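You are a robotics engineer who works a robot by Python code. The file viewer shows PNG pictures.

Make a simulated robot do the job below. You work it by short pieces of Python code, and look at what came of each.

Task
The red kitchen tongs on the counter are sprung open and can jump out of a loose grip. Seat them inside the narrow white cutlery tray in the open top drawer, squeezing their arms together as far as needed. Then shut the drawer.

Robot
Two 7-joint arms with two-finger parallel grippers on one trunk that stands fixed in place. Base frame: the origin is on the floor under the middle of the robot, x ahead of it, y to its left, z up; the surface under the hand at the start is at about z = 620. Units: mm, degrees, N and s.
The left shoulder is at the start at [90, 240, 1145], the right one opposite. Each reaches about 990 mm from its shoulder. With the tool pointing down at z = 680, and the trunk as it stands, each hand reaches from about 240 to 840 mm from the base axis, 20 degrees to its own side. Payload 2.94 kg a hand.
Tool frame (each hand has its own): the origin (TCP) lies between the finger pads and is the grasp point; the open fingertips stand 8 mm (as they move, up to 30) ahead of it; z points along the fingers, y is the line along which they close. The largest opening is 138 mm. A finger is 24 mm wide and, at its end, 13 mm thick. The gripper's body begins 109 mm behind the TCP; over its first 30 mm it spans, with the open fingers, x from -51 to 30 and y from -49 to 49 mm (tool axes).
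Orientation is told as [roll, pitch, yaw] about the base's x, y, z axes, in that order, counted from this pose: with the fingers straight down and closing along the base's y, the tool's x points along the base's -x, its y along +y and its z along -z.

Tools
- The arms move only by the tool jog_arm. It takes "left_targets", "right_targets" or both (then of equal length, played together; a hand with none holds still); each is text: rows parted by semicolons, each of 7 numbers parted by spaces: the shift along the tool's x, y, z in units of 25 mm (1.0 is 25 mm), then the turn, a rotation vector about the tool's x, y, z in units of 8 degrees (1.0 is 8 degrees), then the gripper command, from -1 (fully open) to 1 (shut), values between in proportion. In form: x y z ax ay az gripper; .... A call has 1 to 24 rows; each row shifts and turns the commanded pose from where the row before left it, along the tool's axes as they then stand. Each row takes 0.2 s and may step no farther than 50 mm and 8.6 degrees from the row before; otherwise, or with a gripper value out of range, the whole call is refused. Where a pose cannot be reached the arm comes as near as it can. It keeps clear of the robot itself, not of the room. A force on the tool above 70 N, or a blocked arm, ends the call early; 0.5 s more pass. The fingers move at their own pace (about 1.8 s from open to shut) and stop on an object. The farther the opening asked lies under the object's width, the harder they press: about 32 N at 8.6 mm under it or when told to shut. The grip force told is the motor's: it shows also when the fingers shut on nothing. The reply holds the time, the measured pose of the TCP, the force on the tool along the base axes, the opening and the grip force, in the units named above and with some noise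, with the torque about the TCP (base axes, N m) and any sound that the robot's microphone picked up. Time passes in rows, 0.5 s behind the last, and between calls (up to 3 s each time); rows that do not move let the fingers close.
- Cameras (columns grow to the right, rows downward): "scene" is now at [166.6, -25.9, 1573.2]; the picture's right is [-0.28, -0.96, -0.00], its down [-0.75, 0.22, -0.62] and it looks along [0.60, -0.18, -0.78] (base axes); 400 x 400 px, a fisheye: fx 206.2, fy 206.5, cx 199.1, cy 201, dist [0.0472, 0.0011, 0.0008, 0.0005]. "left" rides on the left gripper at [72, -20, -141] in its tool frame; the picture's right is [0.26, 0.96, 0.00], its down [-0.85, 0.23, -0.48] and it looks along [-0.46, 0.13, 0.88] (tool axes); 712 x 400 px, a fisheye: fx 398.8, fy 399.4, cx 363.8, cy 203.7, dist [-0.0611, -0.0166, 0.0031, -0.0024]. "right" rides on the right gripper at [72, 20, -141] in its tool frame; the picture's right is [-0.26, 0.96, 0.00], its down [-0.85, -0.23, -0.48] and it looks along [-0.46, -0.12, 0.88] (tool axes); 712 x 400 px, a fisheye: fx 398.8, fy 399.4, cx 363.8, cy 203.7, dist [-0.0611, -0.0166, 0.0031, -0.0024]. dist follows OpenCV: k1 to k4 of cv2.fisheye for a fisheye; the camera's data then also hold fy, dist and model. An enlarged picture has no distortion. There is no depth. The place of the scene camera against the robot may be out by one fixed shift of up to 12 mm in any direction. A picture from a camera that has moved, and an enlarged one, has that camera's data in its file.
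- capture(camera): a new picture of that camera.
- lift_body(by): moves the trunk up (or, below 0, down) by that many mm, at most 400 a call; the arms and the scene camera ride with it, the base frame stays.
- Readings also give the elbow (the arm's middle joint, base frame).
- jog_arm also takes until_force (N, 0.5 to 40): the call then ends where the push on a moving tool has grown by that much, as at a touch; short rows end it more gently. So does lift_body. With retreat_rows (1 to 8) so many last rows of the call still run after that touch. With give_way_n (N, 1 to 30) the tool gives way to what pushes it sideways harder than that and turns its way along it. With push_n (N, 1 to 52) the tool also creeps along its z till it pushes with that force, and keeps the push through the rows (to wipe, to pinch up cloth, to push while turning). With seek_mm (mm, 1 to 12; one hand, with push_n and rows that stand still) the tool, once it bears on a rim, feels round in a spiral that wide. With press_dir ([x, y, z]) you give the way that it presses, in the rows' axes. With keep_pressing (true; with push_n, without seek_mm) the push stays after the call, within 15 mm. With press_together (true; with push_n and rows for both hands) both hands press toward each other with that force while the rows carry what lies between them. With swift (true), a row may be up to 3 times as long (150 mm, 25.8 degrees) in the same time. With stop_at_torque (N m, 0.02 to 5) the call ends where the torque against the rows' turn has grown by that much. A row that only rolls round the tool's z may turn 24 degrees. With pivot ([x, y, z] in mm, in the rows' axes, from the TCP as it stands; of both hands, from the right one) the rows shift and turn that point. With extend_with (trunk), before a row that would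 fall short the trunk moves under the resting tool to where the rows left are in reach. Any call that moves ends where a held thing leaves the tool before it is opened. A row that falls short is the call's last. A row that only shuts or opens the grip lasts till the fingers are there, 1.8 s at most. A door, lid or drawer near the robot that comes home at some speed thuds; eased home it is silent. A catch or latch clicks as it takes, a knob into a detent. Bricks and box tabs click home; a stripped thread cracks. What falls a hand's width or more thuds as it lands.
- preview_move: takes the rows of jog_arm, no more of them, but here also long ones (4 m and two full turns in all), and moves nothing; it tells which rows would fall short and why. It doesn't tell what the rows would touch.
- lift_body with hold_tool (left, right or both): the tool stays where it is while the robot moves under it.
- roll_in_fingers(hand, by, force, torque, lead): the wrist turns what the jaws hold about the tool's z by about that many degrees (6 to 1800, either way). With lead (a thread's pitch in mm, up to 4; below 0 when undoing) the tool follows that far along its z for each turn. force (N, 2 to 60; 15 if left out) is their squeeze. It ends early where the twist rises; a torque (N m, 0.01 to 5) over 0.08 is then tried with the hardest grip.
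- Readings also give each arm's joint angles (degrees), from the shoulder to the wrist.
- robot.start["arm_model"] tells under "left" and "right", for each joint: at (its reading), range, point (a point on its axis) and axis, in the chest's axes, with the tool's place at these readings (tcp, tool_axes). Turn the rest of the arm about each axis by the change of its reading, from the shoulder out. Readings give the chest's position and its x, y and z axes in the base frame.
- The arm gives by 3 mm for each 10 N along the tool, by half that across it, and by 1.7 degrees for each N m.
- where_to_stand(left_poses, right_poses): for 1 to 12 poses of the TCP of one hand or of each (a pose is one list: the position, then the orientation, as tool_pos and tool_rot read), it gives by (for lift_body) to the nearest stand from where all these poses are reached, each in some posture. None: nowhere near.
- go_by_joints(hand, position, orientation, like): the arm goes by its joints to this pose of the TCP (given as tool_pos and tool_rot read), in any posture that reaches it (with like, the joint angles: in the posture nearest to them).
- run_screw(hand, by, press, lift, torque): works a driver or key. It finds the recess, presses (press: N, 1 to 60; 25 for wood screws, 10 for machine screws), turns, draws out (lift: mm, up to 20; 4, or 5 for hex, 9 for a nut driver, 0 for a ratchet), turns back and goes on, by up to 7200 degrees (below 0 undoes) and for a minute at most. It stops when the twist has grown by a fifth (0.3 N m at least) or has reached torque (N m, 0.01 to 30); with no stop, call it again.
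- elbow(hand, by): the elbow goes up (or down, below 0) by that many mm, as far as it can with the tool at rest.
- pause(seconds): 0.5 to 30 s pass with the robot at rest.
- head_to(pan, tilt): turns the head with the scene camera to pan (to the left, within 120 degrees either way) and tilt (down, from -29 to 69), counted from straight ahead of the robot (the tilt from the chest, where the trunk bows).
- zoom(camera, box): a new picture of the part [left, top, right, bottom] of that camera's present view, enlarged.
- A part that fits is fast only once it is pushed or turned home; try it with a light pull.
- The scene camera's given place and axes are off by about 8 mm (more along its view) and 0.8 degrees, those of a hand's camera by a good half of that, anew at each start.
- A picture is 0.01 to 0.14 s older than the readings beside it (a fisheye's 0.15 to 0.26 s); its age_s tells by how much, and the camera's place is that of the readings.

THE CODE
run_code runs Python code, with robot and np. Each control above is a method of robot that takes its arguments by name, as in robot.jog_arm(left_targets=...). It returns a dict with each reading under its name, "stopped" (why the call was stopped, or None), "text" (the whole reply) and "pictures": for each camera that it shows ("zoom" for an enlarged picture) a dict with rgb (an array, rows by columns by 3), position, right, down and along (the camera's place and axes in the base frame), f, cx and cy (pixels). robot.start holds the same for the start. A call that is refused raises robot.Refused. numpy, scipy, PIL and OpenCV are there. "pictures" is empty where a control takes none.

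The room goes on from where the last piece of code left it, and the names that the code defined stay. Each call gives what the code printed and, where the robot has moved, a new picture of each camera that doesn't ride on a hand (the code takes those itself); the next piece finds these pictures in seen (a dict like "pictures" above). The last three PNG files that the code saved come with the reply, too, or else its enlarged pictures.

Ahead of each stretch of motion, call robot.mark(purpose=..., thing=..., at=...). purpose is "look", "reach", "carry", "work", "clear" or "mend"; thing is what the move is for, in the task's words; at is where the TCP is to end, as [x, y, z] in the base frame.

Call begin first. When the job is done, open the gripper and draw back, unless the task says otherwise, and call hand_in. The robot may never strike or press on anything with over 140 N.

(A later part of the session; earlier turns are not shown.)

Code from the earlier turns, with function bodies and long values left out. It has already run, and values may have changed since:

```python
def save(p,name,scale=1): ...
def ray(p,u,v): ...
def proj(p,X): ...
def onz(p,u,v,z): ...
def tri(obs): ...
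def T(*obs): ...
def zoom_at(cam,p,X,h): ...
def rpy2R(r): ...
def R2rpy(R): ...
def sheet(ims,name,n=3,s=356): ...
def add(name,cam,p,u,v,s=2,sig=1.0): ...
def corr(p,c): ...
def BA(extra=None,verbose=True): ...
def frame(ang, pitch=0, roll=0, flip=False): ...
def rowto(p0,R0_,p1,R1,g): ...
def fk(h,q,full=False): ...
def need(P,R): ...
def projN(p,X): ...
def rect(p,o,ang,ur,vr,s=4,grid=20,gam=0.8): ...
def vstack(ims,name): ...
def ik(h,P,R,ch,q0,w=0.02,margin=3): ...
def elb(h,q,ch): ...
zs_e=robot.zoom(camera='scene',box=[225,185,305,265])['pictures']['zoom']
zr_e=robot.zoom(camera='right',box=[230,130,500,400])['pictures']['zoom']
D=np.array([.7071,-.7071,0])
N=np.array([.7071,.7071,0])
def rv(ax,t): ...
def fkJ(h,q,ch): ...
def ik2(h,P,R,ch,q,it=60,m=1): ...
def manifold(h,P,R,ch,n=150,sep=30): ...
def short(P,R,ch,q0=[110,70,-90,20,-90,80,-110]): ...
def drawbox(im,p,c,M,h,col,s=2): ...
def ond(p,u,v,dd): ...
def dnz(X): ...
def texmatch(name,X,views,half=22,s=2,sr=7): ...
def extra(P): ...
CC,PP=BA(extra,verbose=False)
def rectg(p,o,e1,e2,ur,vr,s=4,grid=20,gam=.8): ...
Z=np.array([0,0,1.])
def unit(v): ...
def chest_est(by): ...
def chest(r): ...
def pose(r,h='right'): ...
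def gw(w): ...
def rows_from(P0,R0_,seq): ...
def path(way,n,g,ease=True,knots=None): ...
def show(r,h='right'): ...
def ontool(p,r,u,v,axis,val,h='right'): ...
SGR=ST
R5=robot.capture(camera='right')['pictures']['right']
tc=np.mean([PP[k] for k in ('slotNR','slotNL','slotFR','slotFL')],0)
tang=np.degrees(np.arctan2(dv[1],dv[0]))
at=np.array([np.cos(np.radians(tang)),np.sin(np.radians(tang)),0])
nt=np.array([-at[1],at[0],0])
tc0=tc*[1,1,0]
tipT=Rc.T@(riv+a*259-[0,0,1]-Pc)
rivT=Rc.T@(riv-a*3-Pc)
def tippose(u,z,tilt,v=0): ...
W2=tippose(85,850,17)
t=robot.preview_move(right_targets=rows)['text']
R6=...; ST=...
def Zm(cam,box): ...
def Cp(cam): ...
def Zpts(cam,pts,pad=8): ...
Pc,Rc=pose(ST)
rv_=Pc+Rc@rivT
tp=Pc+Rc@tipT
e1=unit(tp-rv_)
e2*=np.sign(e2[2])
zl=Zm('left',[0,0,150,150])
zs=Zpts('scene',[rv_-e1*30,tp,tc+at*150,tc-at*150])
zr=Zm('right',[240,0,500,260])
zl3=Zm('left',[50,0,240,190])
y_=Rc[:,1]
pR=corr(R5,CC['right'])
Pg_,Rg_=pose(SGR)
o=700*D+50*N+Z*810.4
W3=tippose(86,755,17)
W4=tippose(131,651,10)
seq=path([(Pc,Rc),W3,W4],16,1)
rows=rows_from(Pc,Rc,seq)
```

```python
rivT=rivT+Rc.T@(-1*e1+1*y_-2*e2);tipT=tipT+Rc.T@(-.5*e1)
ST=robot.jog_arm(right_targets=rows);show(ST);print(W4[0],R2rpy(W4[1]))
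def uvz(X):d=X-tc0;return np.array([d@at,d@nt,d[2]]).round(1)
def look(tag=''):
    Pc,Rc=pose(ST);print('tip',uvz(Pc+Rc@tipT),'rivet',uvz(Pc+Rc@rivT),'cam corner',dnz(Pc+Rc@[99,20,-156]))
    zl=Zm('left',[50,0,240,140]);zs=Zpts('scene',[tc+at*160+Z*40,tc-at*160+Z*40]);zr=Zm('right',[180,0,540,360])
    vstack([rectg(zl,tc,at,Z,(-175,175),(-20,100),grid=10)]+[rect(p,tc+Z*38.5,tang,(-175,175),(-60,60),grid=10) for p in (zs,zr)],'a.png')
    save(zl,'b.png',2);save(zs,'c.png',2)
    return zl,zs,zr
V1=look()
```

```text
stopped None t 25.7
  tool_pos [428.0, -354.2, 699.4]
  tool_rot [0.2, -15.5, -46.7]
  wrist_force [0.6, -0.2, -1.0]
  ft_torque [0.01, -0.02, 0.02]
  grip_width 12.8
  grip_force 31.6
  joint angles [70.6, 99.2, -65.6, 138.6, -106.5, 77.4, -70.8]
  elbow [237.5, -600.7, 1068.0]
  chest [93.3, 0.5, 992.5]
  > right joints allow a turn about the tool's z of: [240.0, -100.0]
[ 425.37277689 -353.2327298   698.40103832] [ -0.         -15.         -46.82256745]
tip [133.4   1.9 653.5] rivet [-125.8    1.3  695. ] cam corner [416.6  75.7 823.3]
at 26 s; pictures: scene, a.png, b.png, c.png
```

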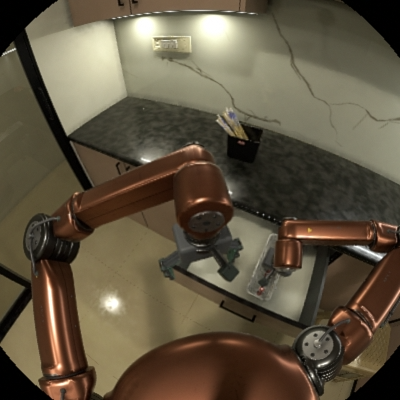

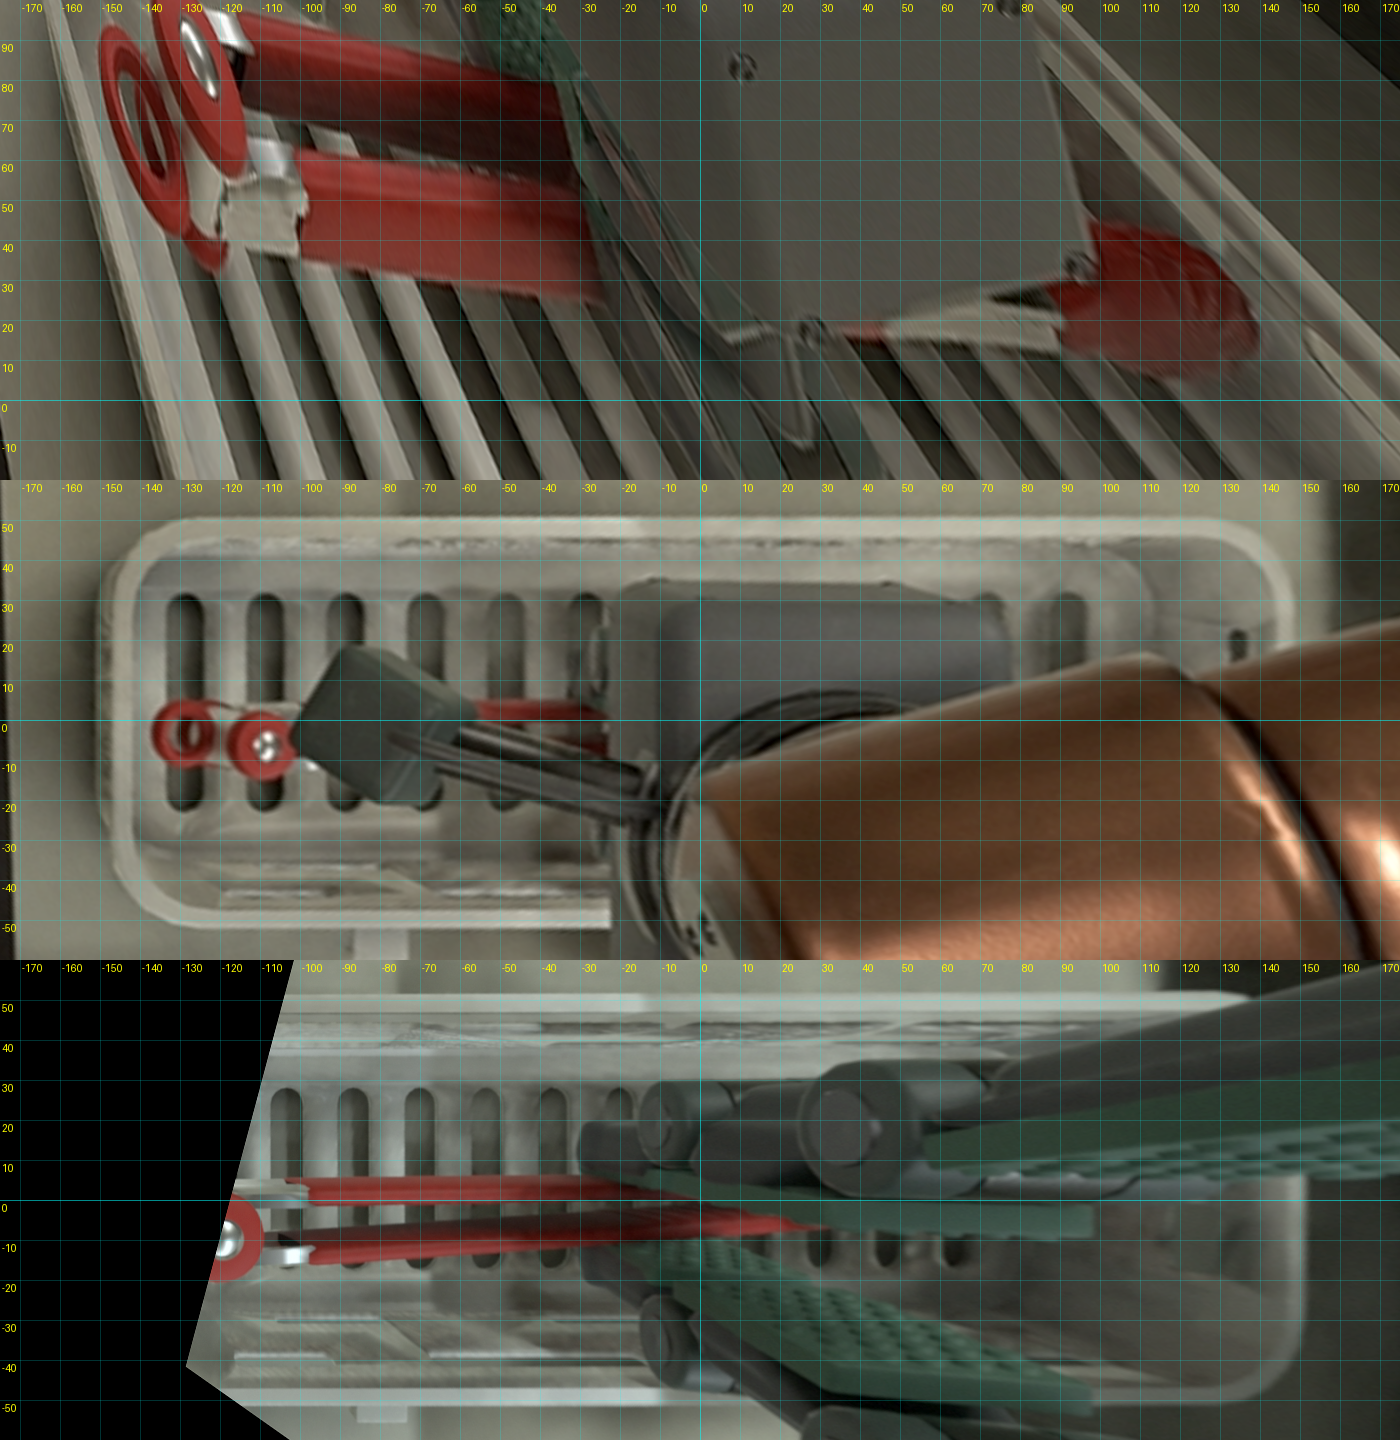

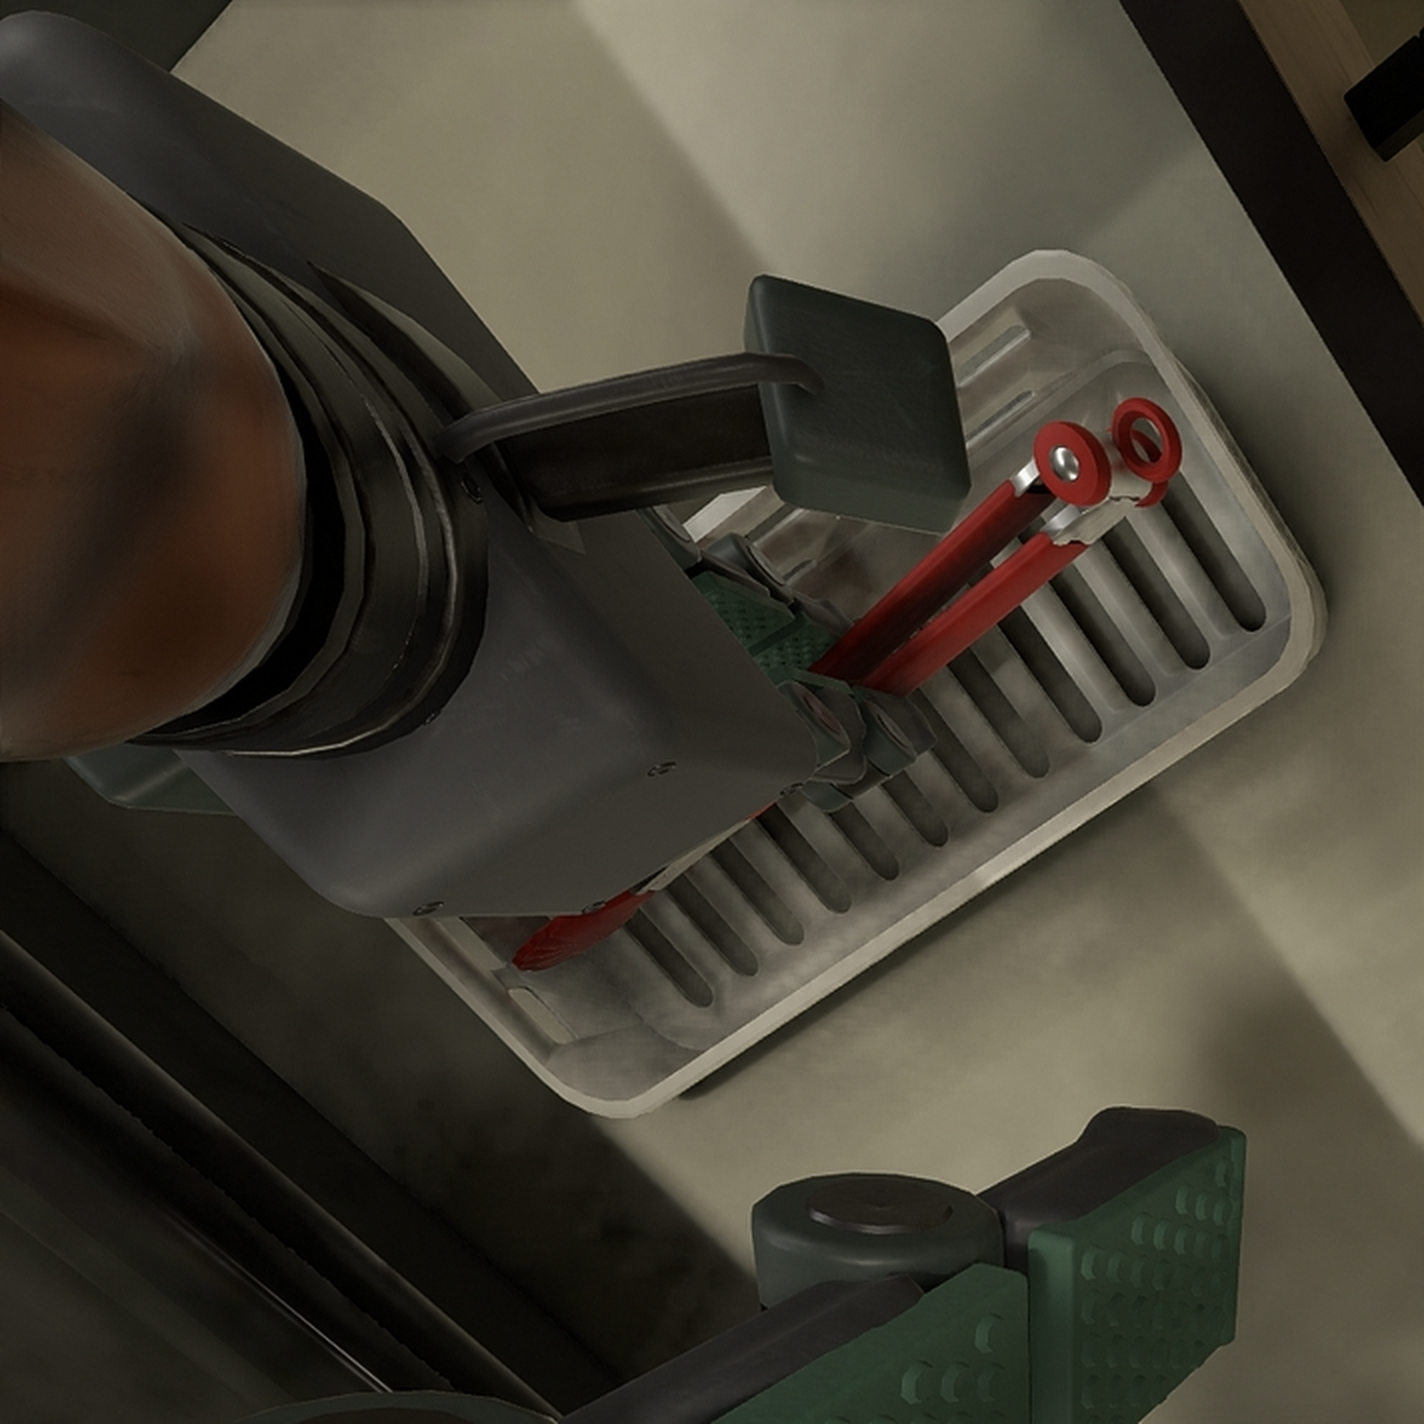

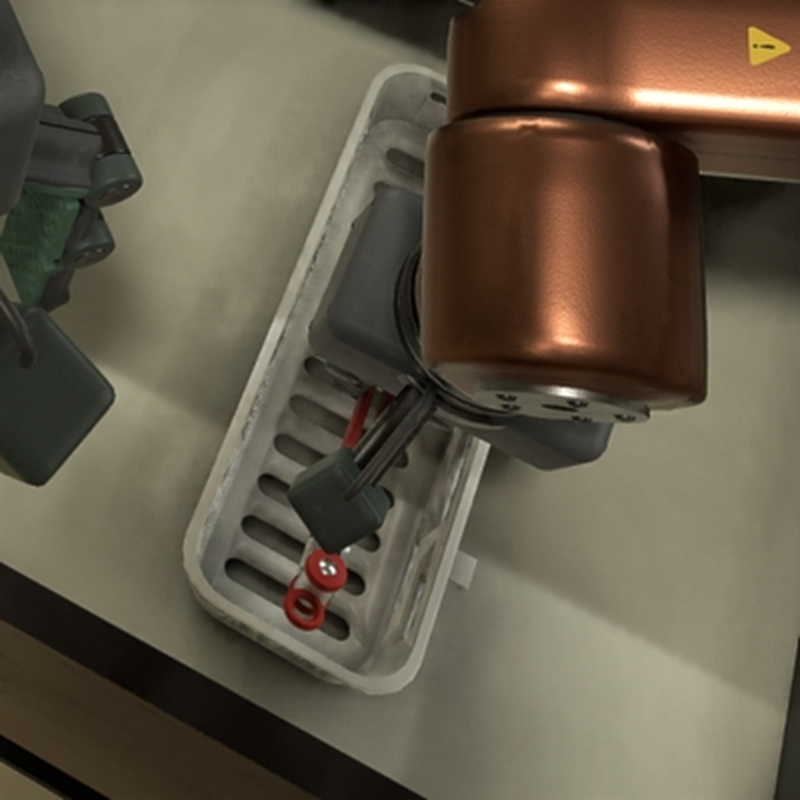

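```python
Pc,Rc=pose(ST)
W5=tippose(143,652,7,0.5)
seq=path([(Pc,Rc),W5],8,1,ease=False)
ST=robot.jog_arm(right_targets=rows_from(Pc,Rc,seq),until_force=2);show(ST);print(W5[0],R2rpy(W5[1]))
V2=look()
```

```text
stopped None t 27.8
  tool_pos [431.3, -358.1, 690.0]
  tool_rot [-0.1, -17.6, -46.5]
  wrist_force [0.9, 0.0, -1.9]
  ft_torque [0.04, 0.02, 0.02]
  grip_width 12.8
  grip_force 31.6
  joint angles [69.7, 97.8, -66.1, 138.7, -110.3, 78.4, -69.0]
  elbow [244.7, -599.7, 1057.7]
  chest [93.5, 0.6, 992.5]
  > right joints allow a turn about the tool's z of: [240.0, -100.0]
[ 432.7449709  -360.35682025  690.71341689] [  0.         -18.         -46.82256745]
tip [140.1   1.8 650.1] rivet [-120.5    0.8  682.1] cam corner [417.2  75.7 808.7]
at 28 s; pictures: scene, a.png, b.png, c.png
```

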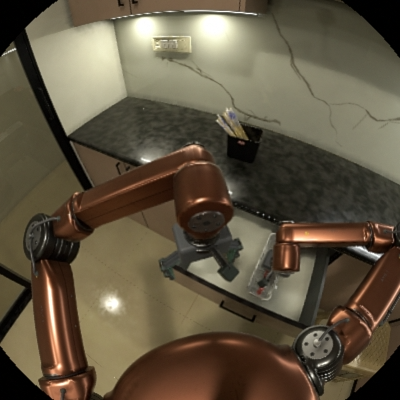

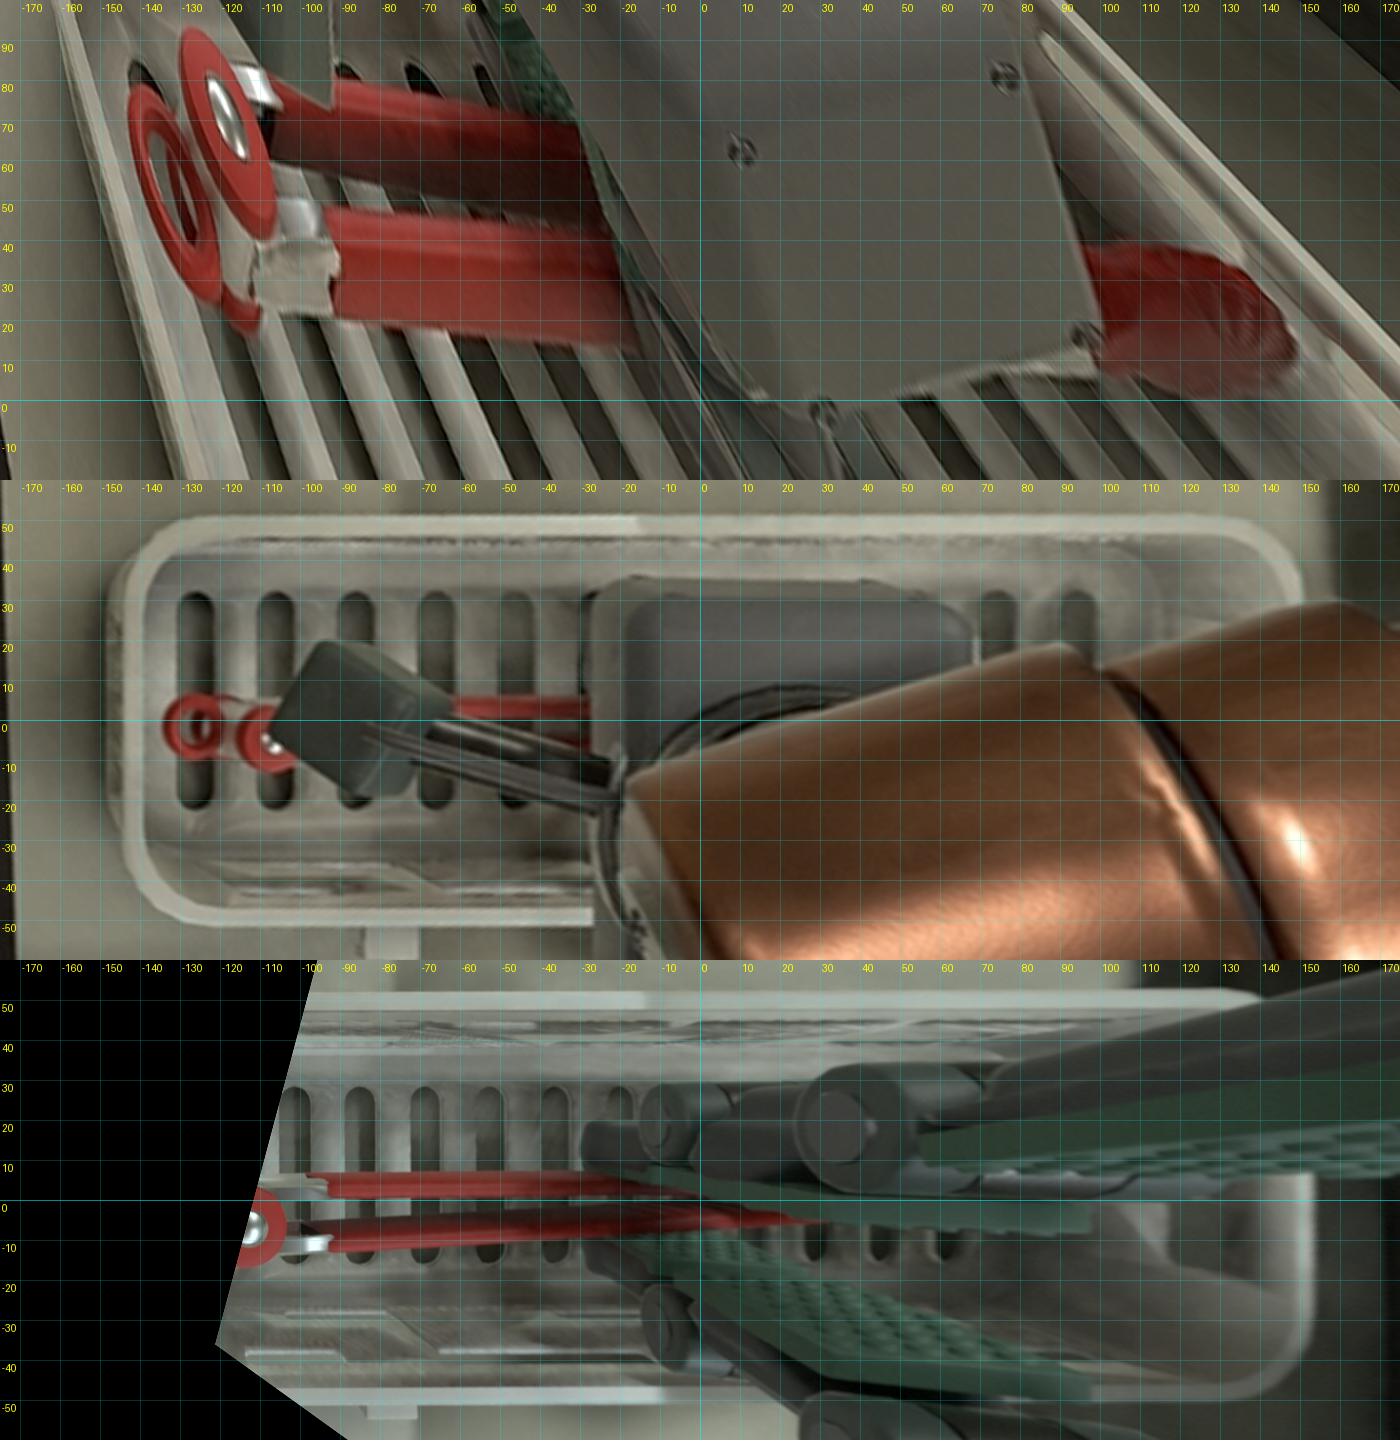

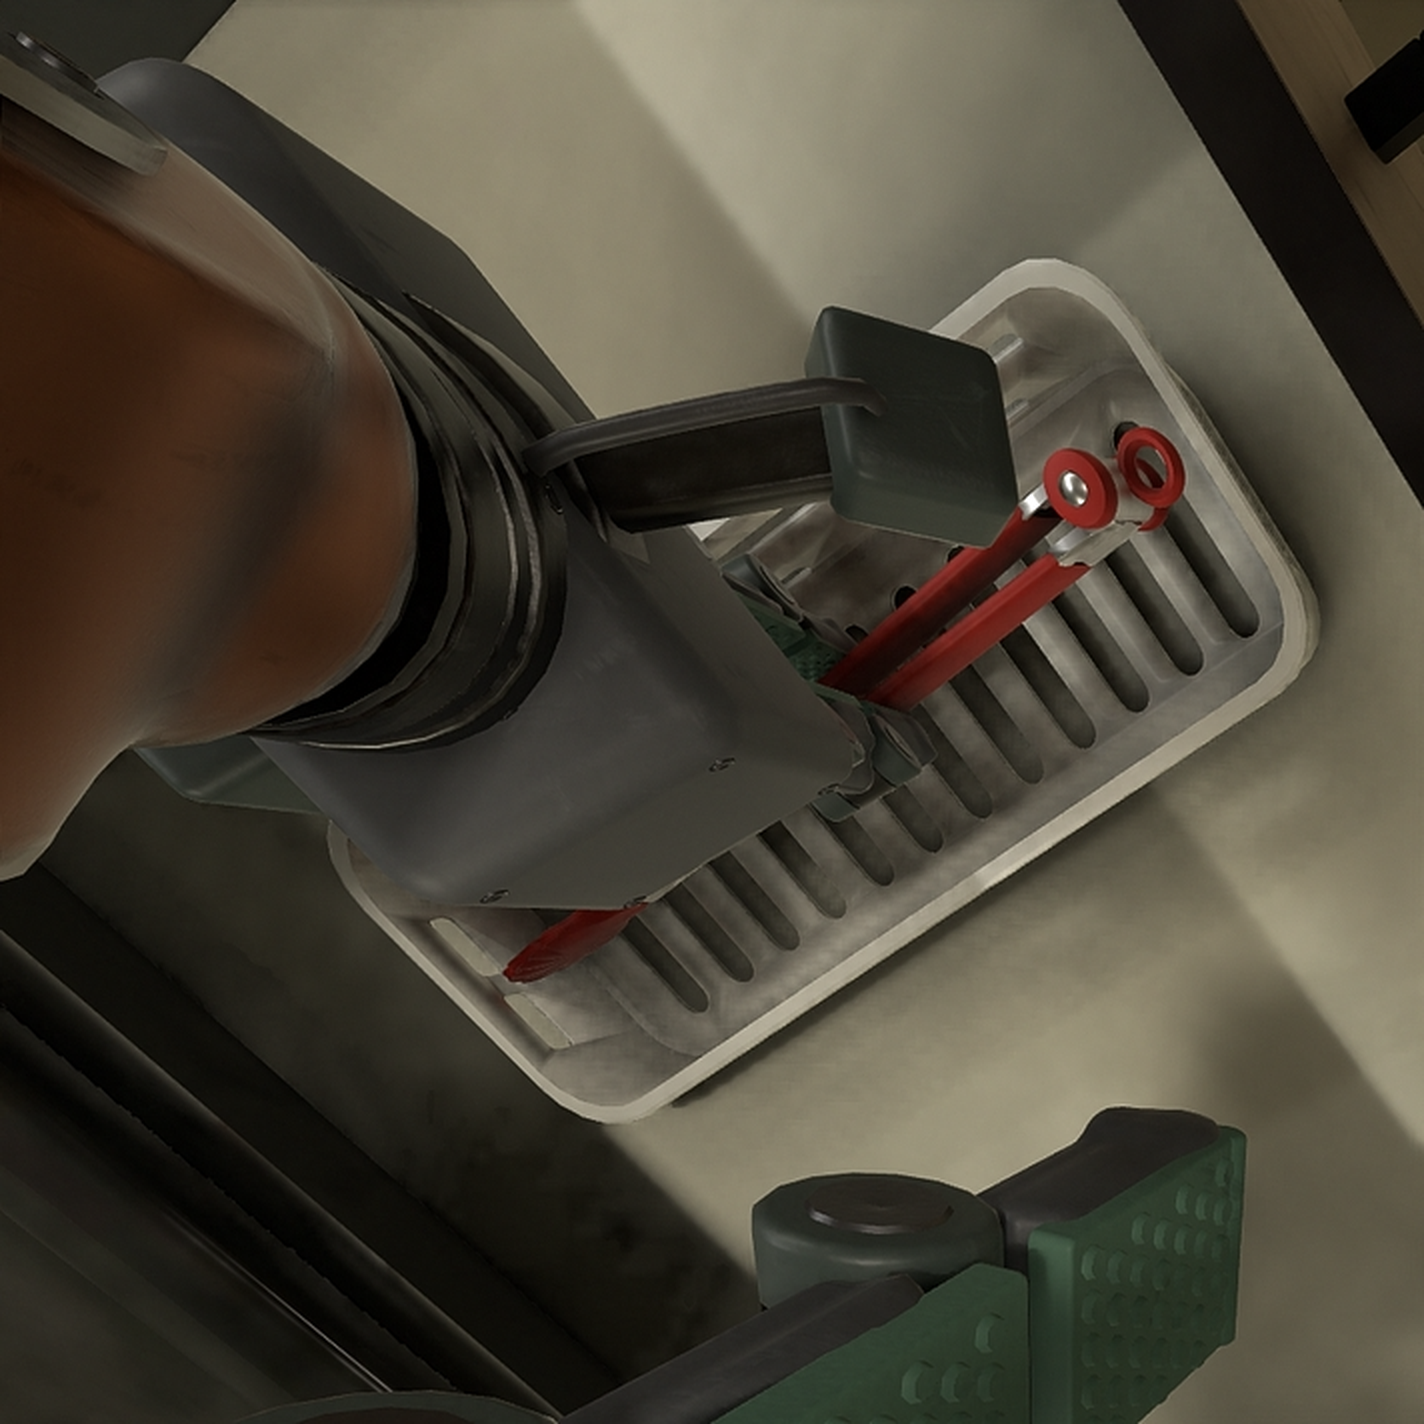

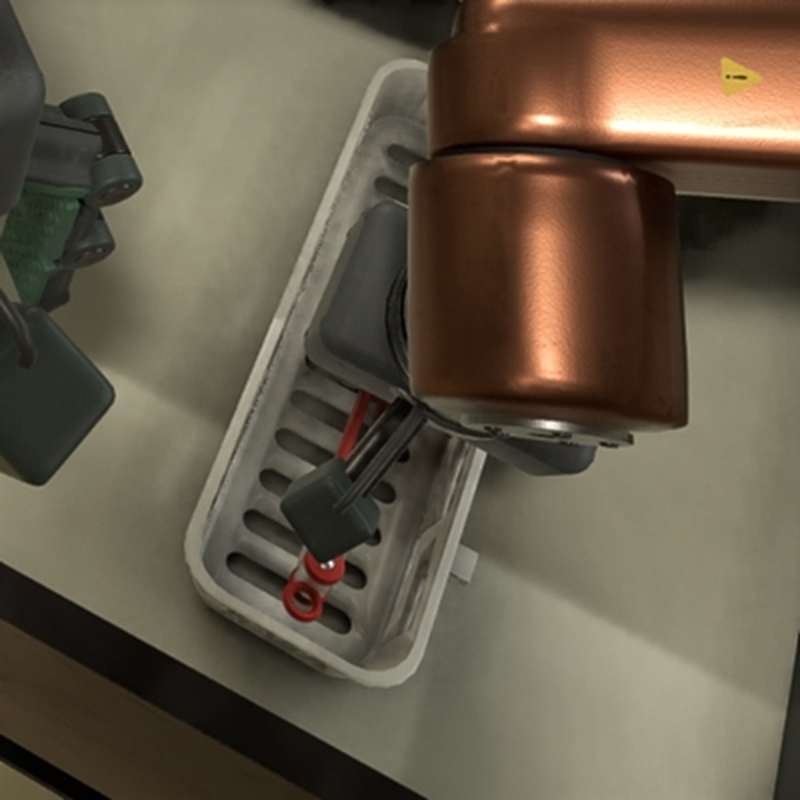

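```python
Pc,Rc=pose(ST)
seq=[(*tippose(140.1,650.1-f*4.5,7.4-f*6.9,1.8-f*1.0),1) for f in np.arange(1,15)/14]
ST=robot.jog_arm(right_targets=rows_from(Pc,Rc,seq),until_force=1.8);show(ST);print(seq[-1][0],R2rpy(seq[-1][1]))
V3=look()
```

```text
stopped None t 31.1
  tool_pos [429.4, -357.4, 665.4]
  tool_rot [-0.2, -24.4, -47.0]
  wrist_force [1.1, -0.1, -1.8]
  ft_torque [0.03, 0.06, 0.02]
  grip_width 12.8
  grip_force 31.6
  joint angles [69.8, 91.4, -70.7, 142.4, -122.5, 85.0, -58.5]
  elbow [278.4, -589.7, 1028.5]
  chest [93.5, 0.6, 992.2]
  > right joints allow a turn about the tool's z of: [260.0, -120.0]
[ 428.7079164  -355.61596929  665.3466688 ] [ -0.         -24.5        -46.82256745]
tip [141.8  -0.7 645.4] rivet [-120.7    0.7  646.2] cam corner [402.6  76.8 766.5]
at 31 s; pictures: scene, a.png, b.png, c.png
```

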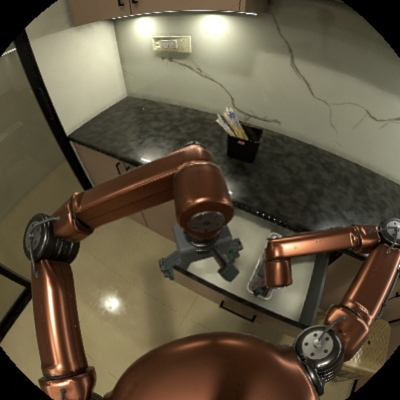

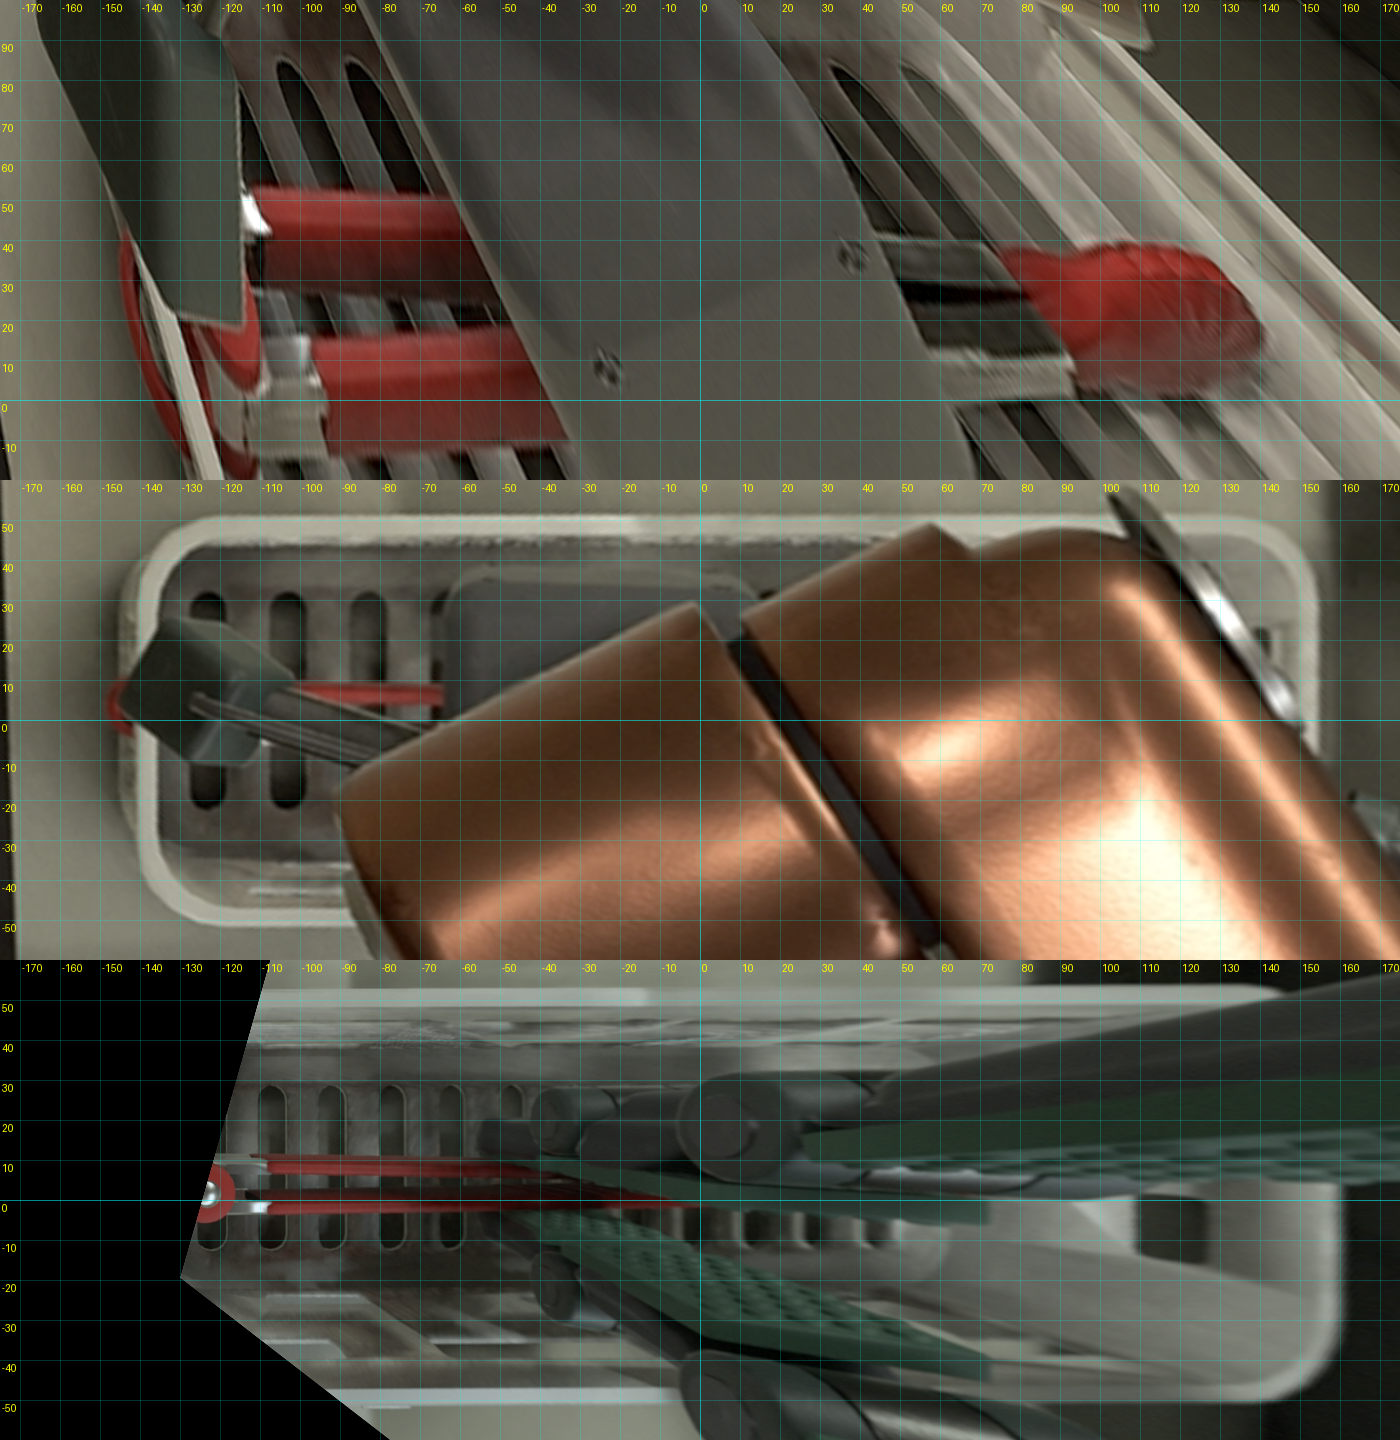

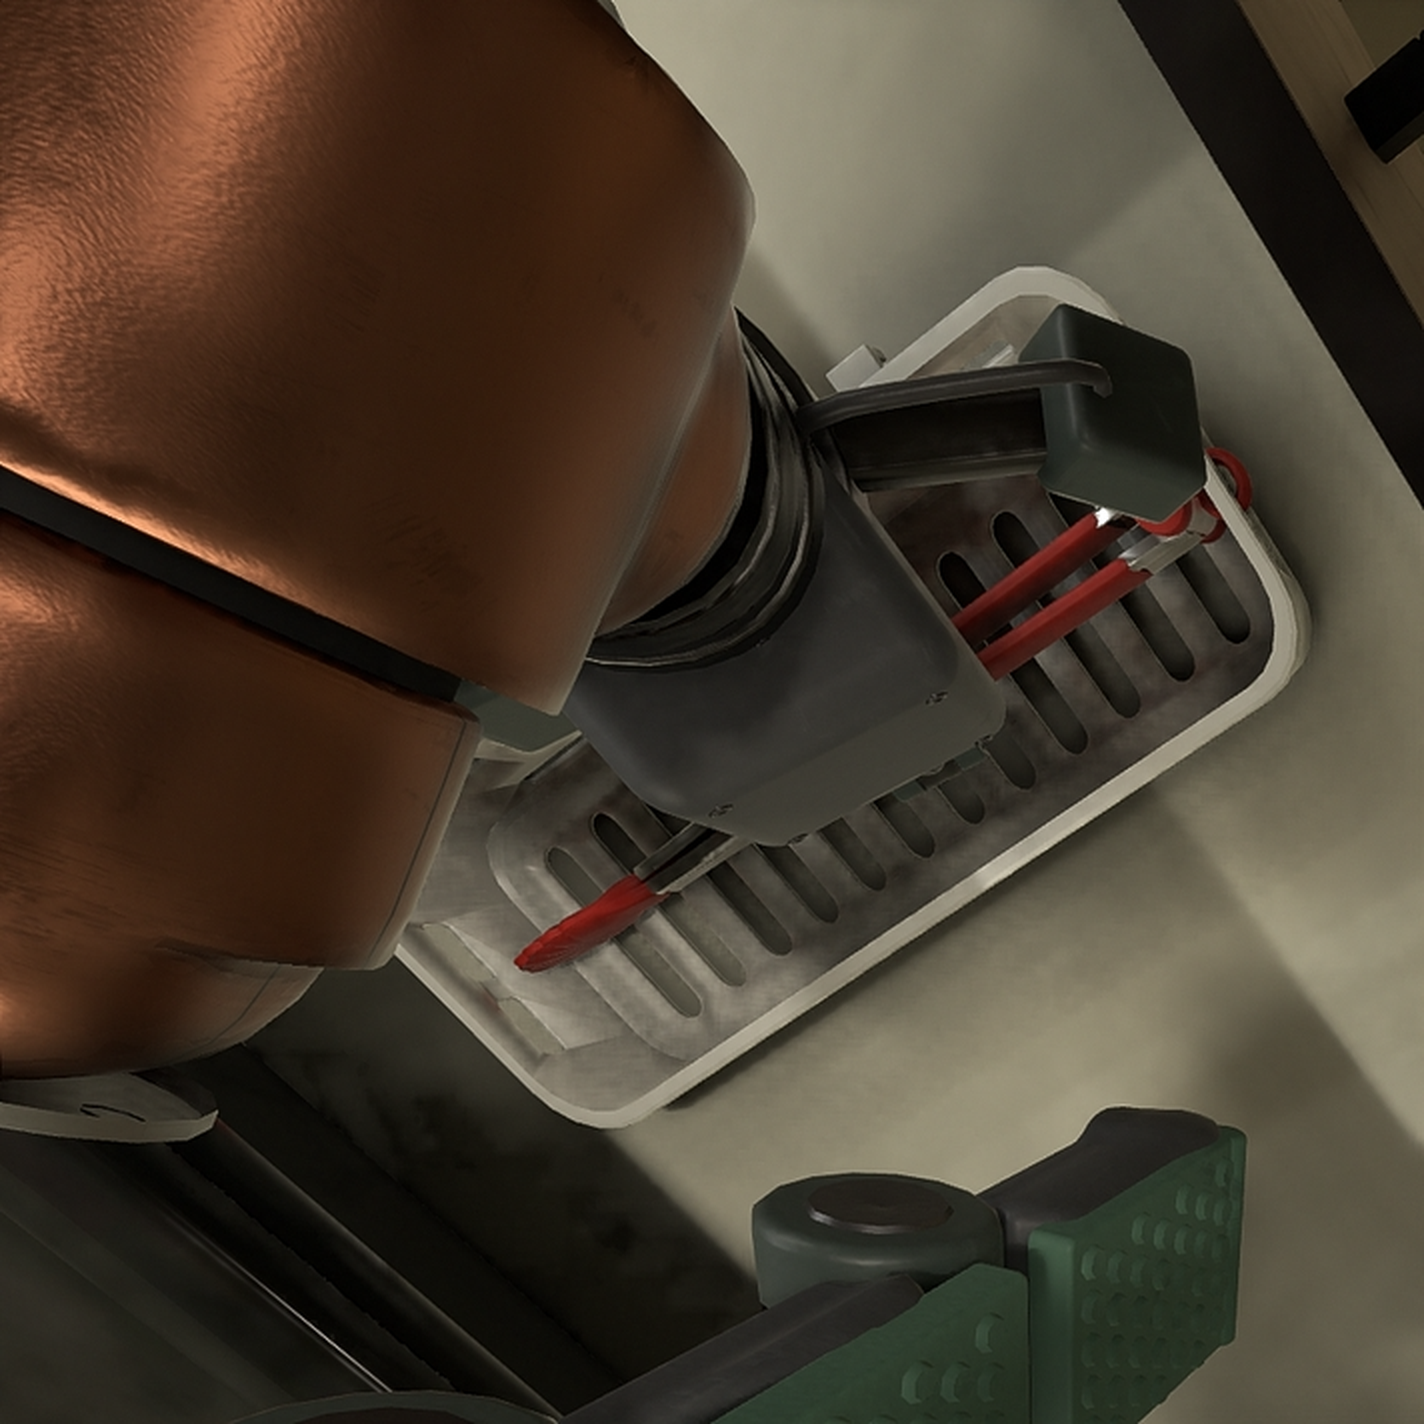

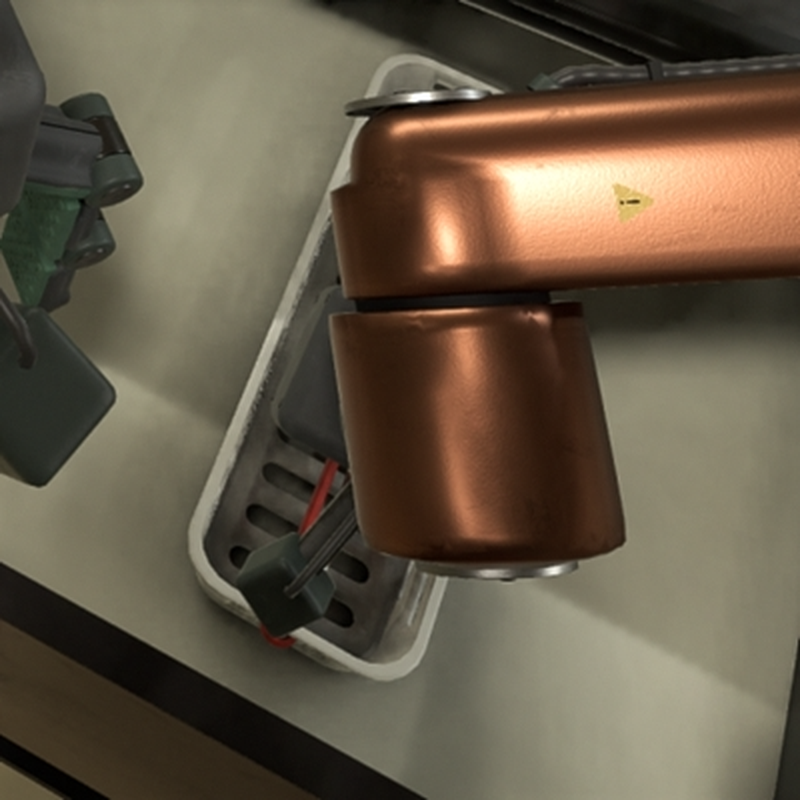

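```python
Pc,Rc=pose(ST)
seq=[(Pc-Z*dz,Rc,1) for dz in np.arange(1,11)*.9]
ST=robot.jog_arm(right_targets=rows_from(Pc,Rc,seq),until_force=1.8);show(ST)
V4=look()
```

```text
stopped stopped in row 5 (right hand): the force on the tool changed by as much as was asked; the commanded pose now lies on the row's line, as far along as the tool got t 32.5
  tool_pos [428.6, -357.0, 661.6]
  tool_rot [-0.1, -24.5, -46.9]
  wrist_force [0.6, -0.6, -2.0]
  ft_torque [0.03, 0.06, -0.02]
  grip_width 12.8
  grip_force 31.5
  joint angles [69.6, 91.1, -70.8, 142.4, -123.2, 85.2, -58.2]
  elbow [278.0, -593.4, 1031.5]
  chest [93.5, 0.5, 992.2]
  > right joints allow a turn about the tool's z of: [260.0, -120.0]
  > stopped in row 5 (right hand): the force on the tool changed by as much as was asked; the commanded pose now lies on the row's line, as far along as the tool got
tip [141.   -0.6 641.9] rivet [-121.5    0.2  642.3] cam corner [401.5  76.  762.5]
at 33 s; pictures: scene, a.png, b.png, c.png
```

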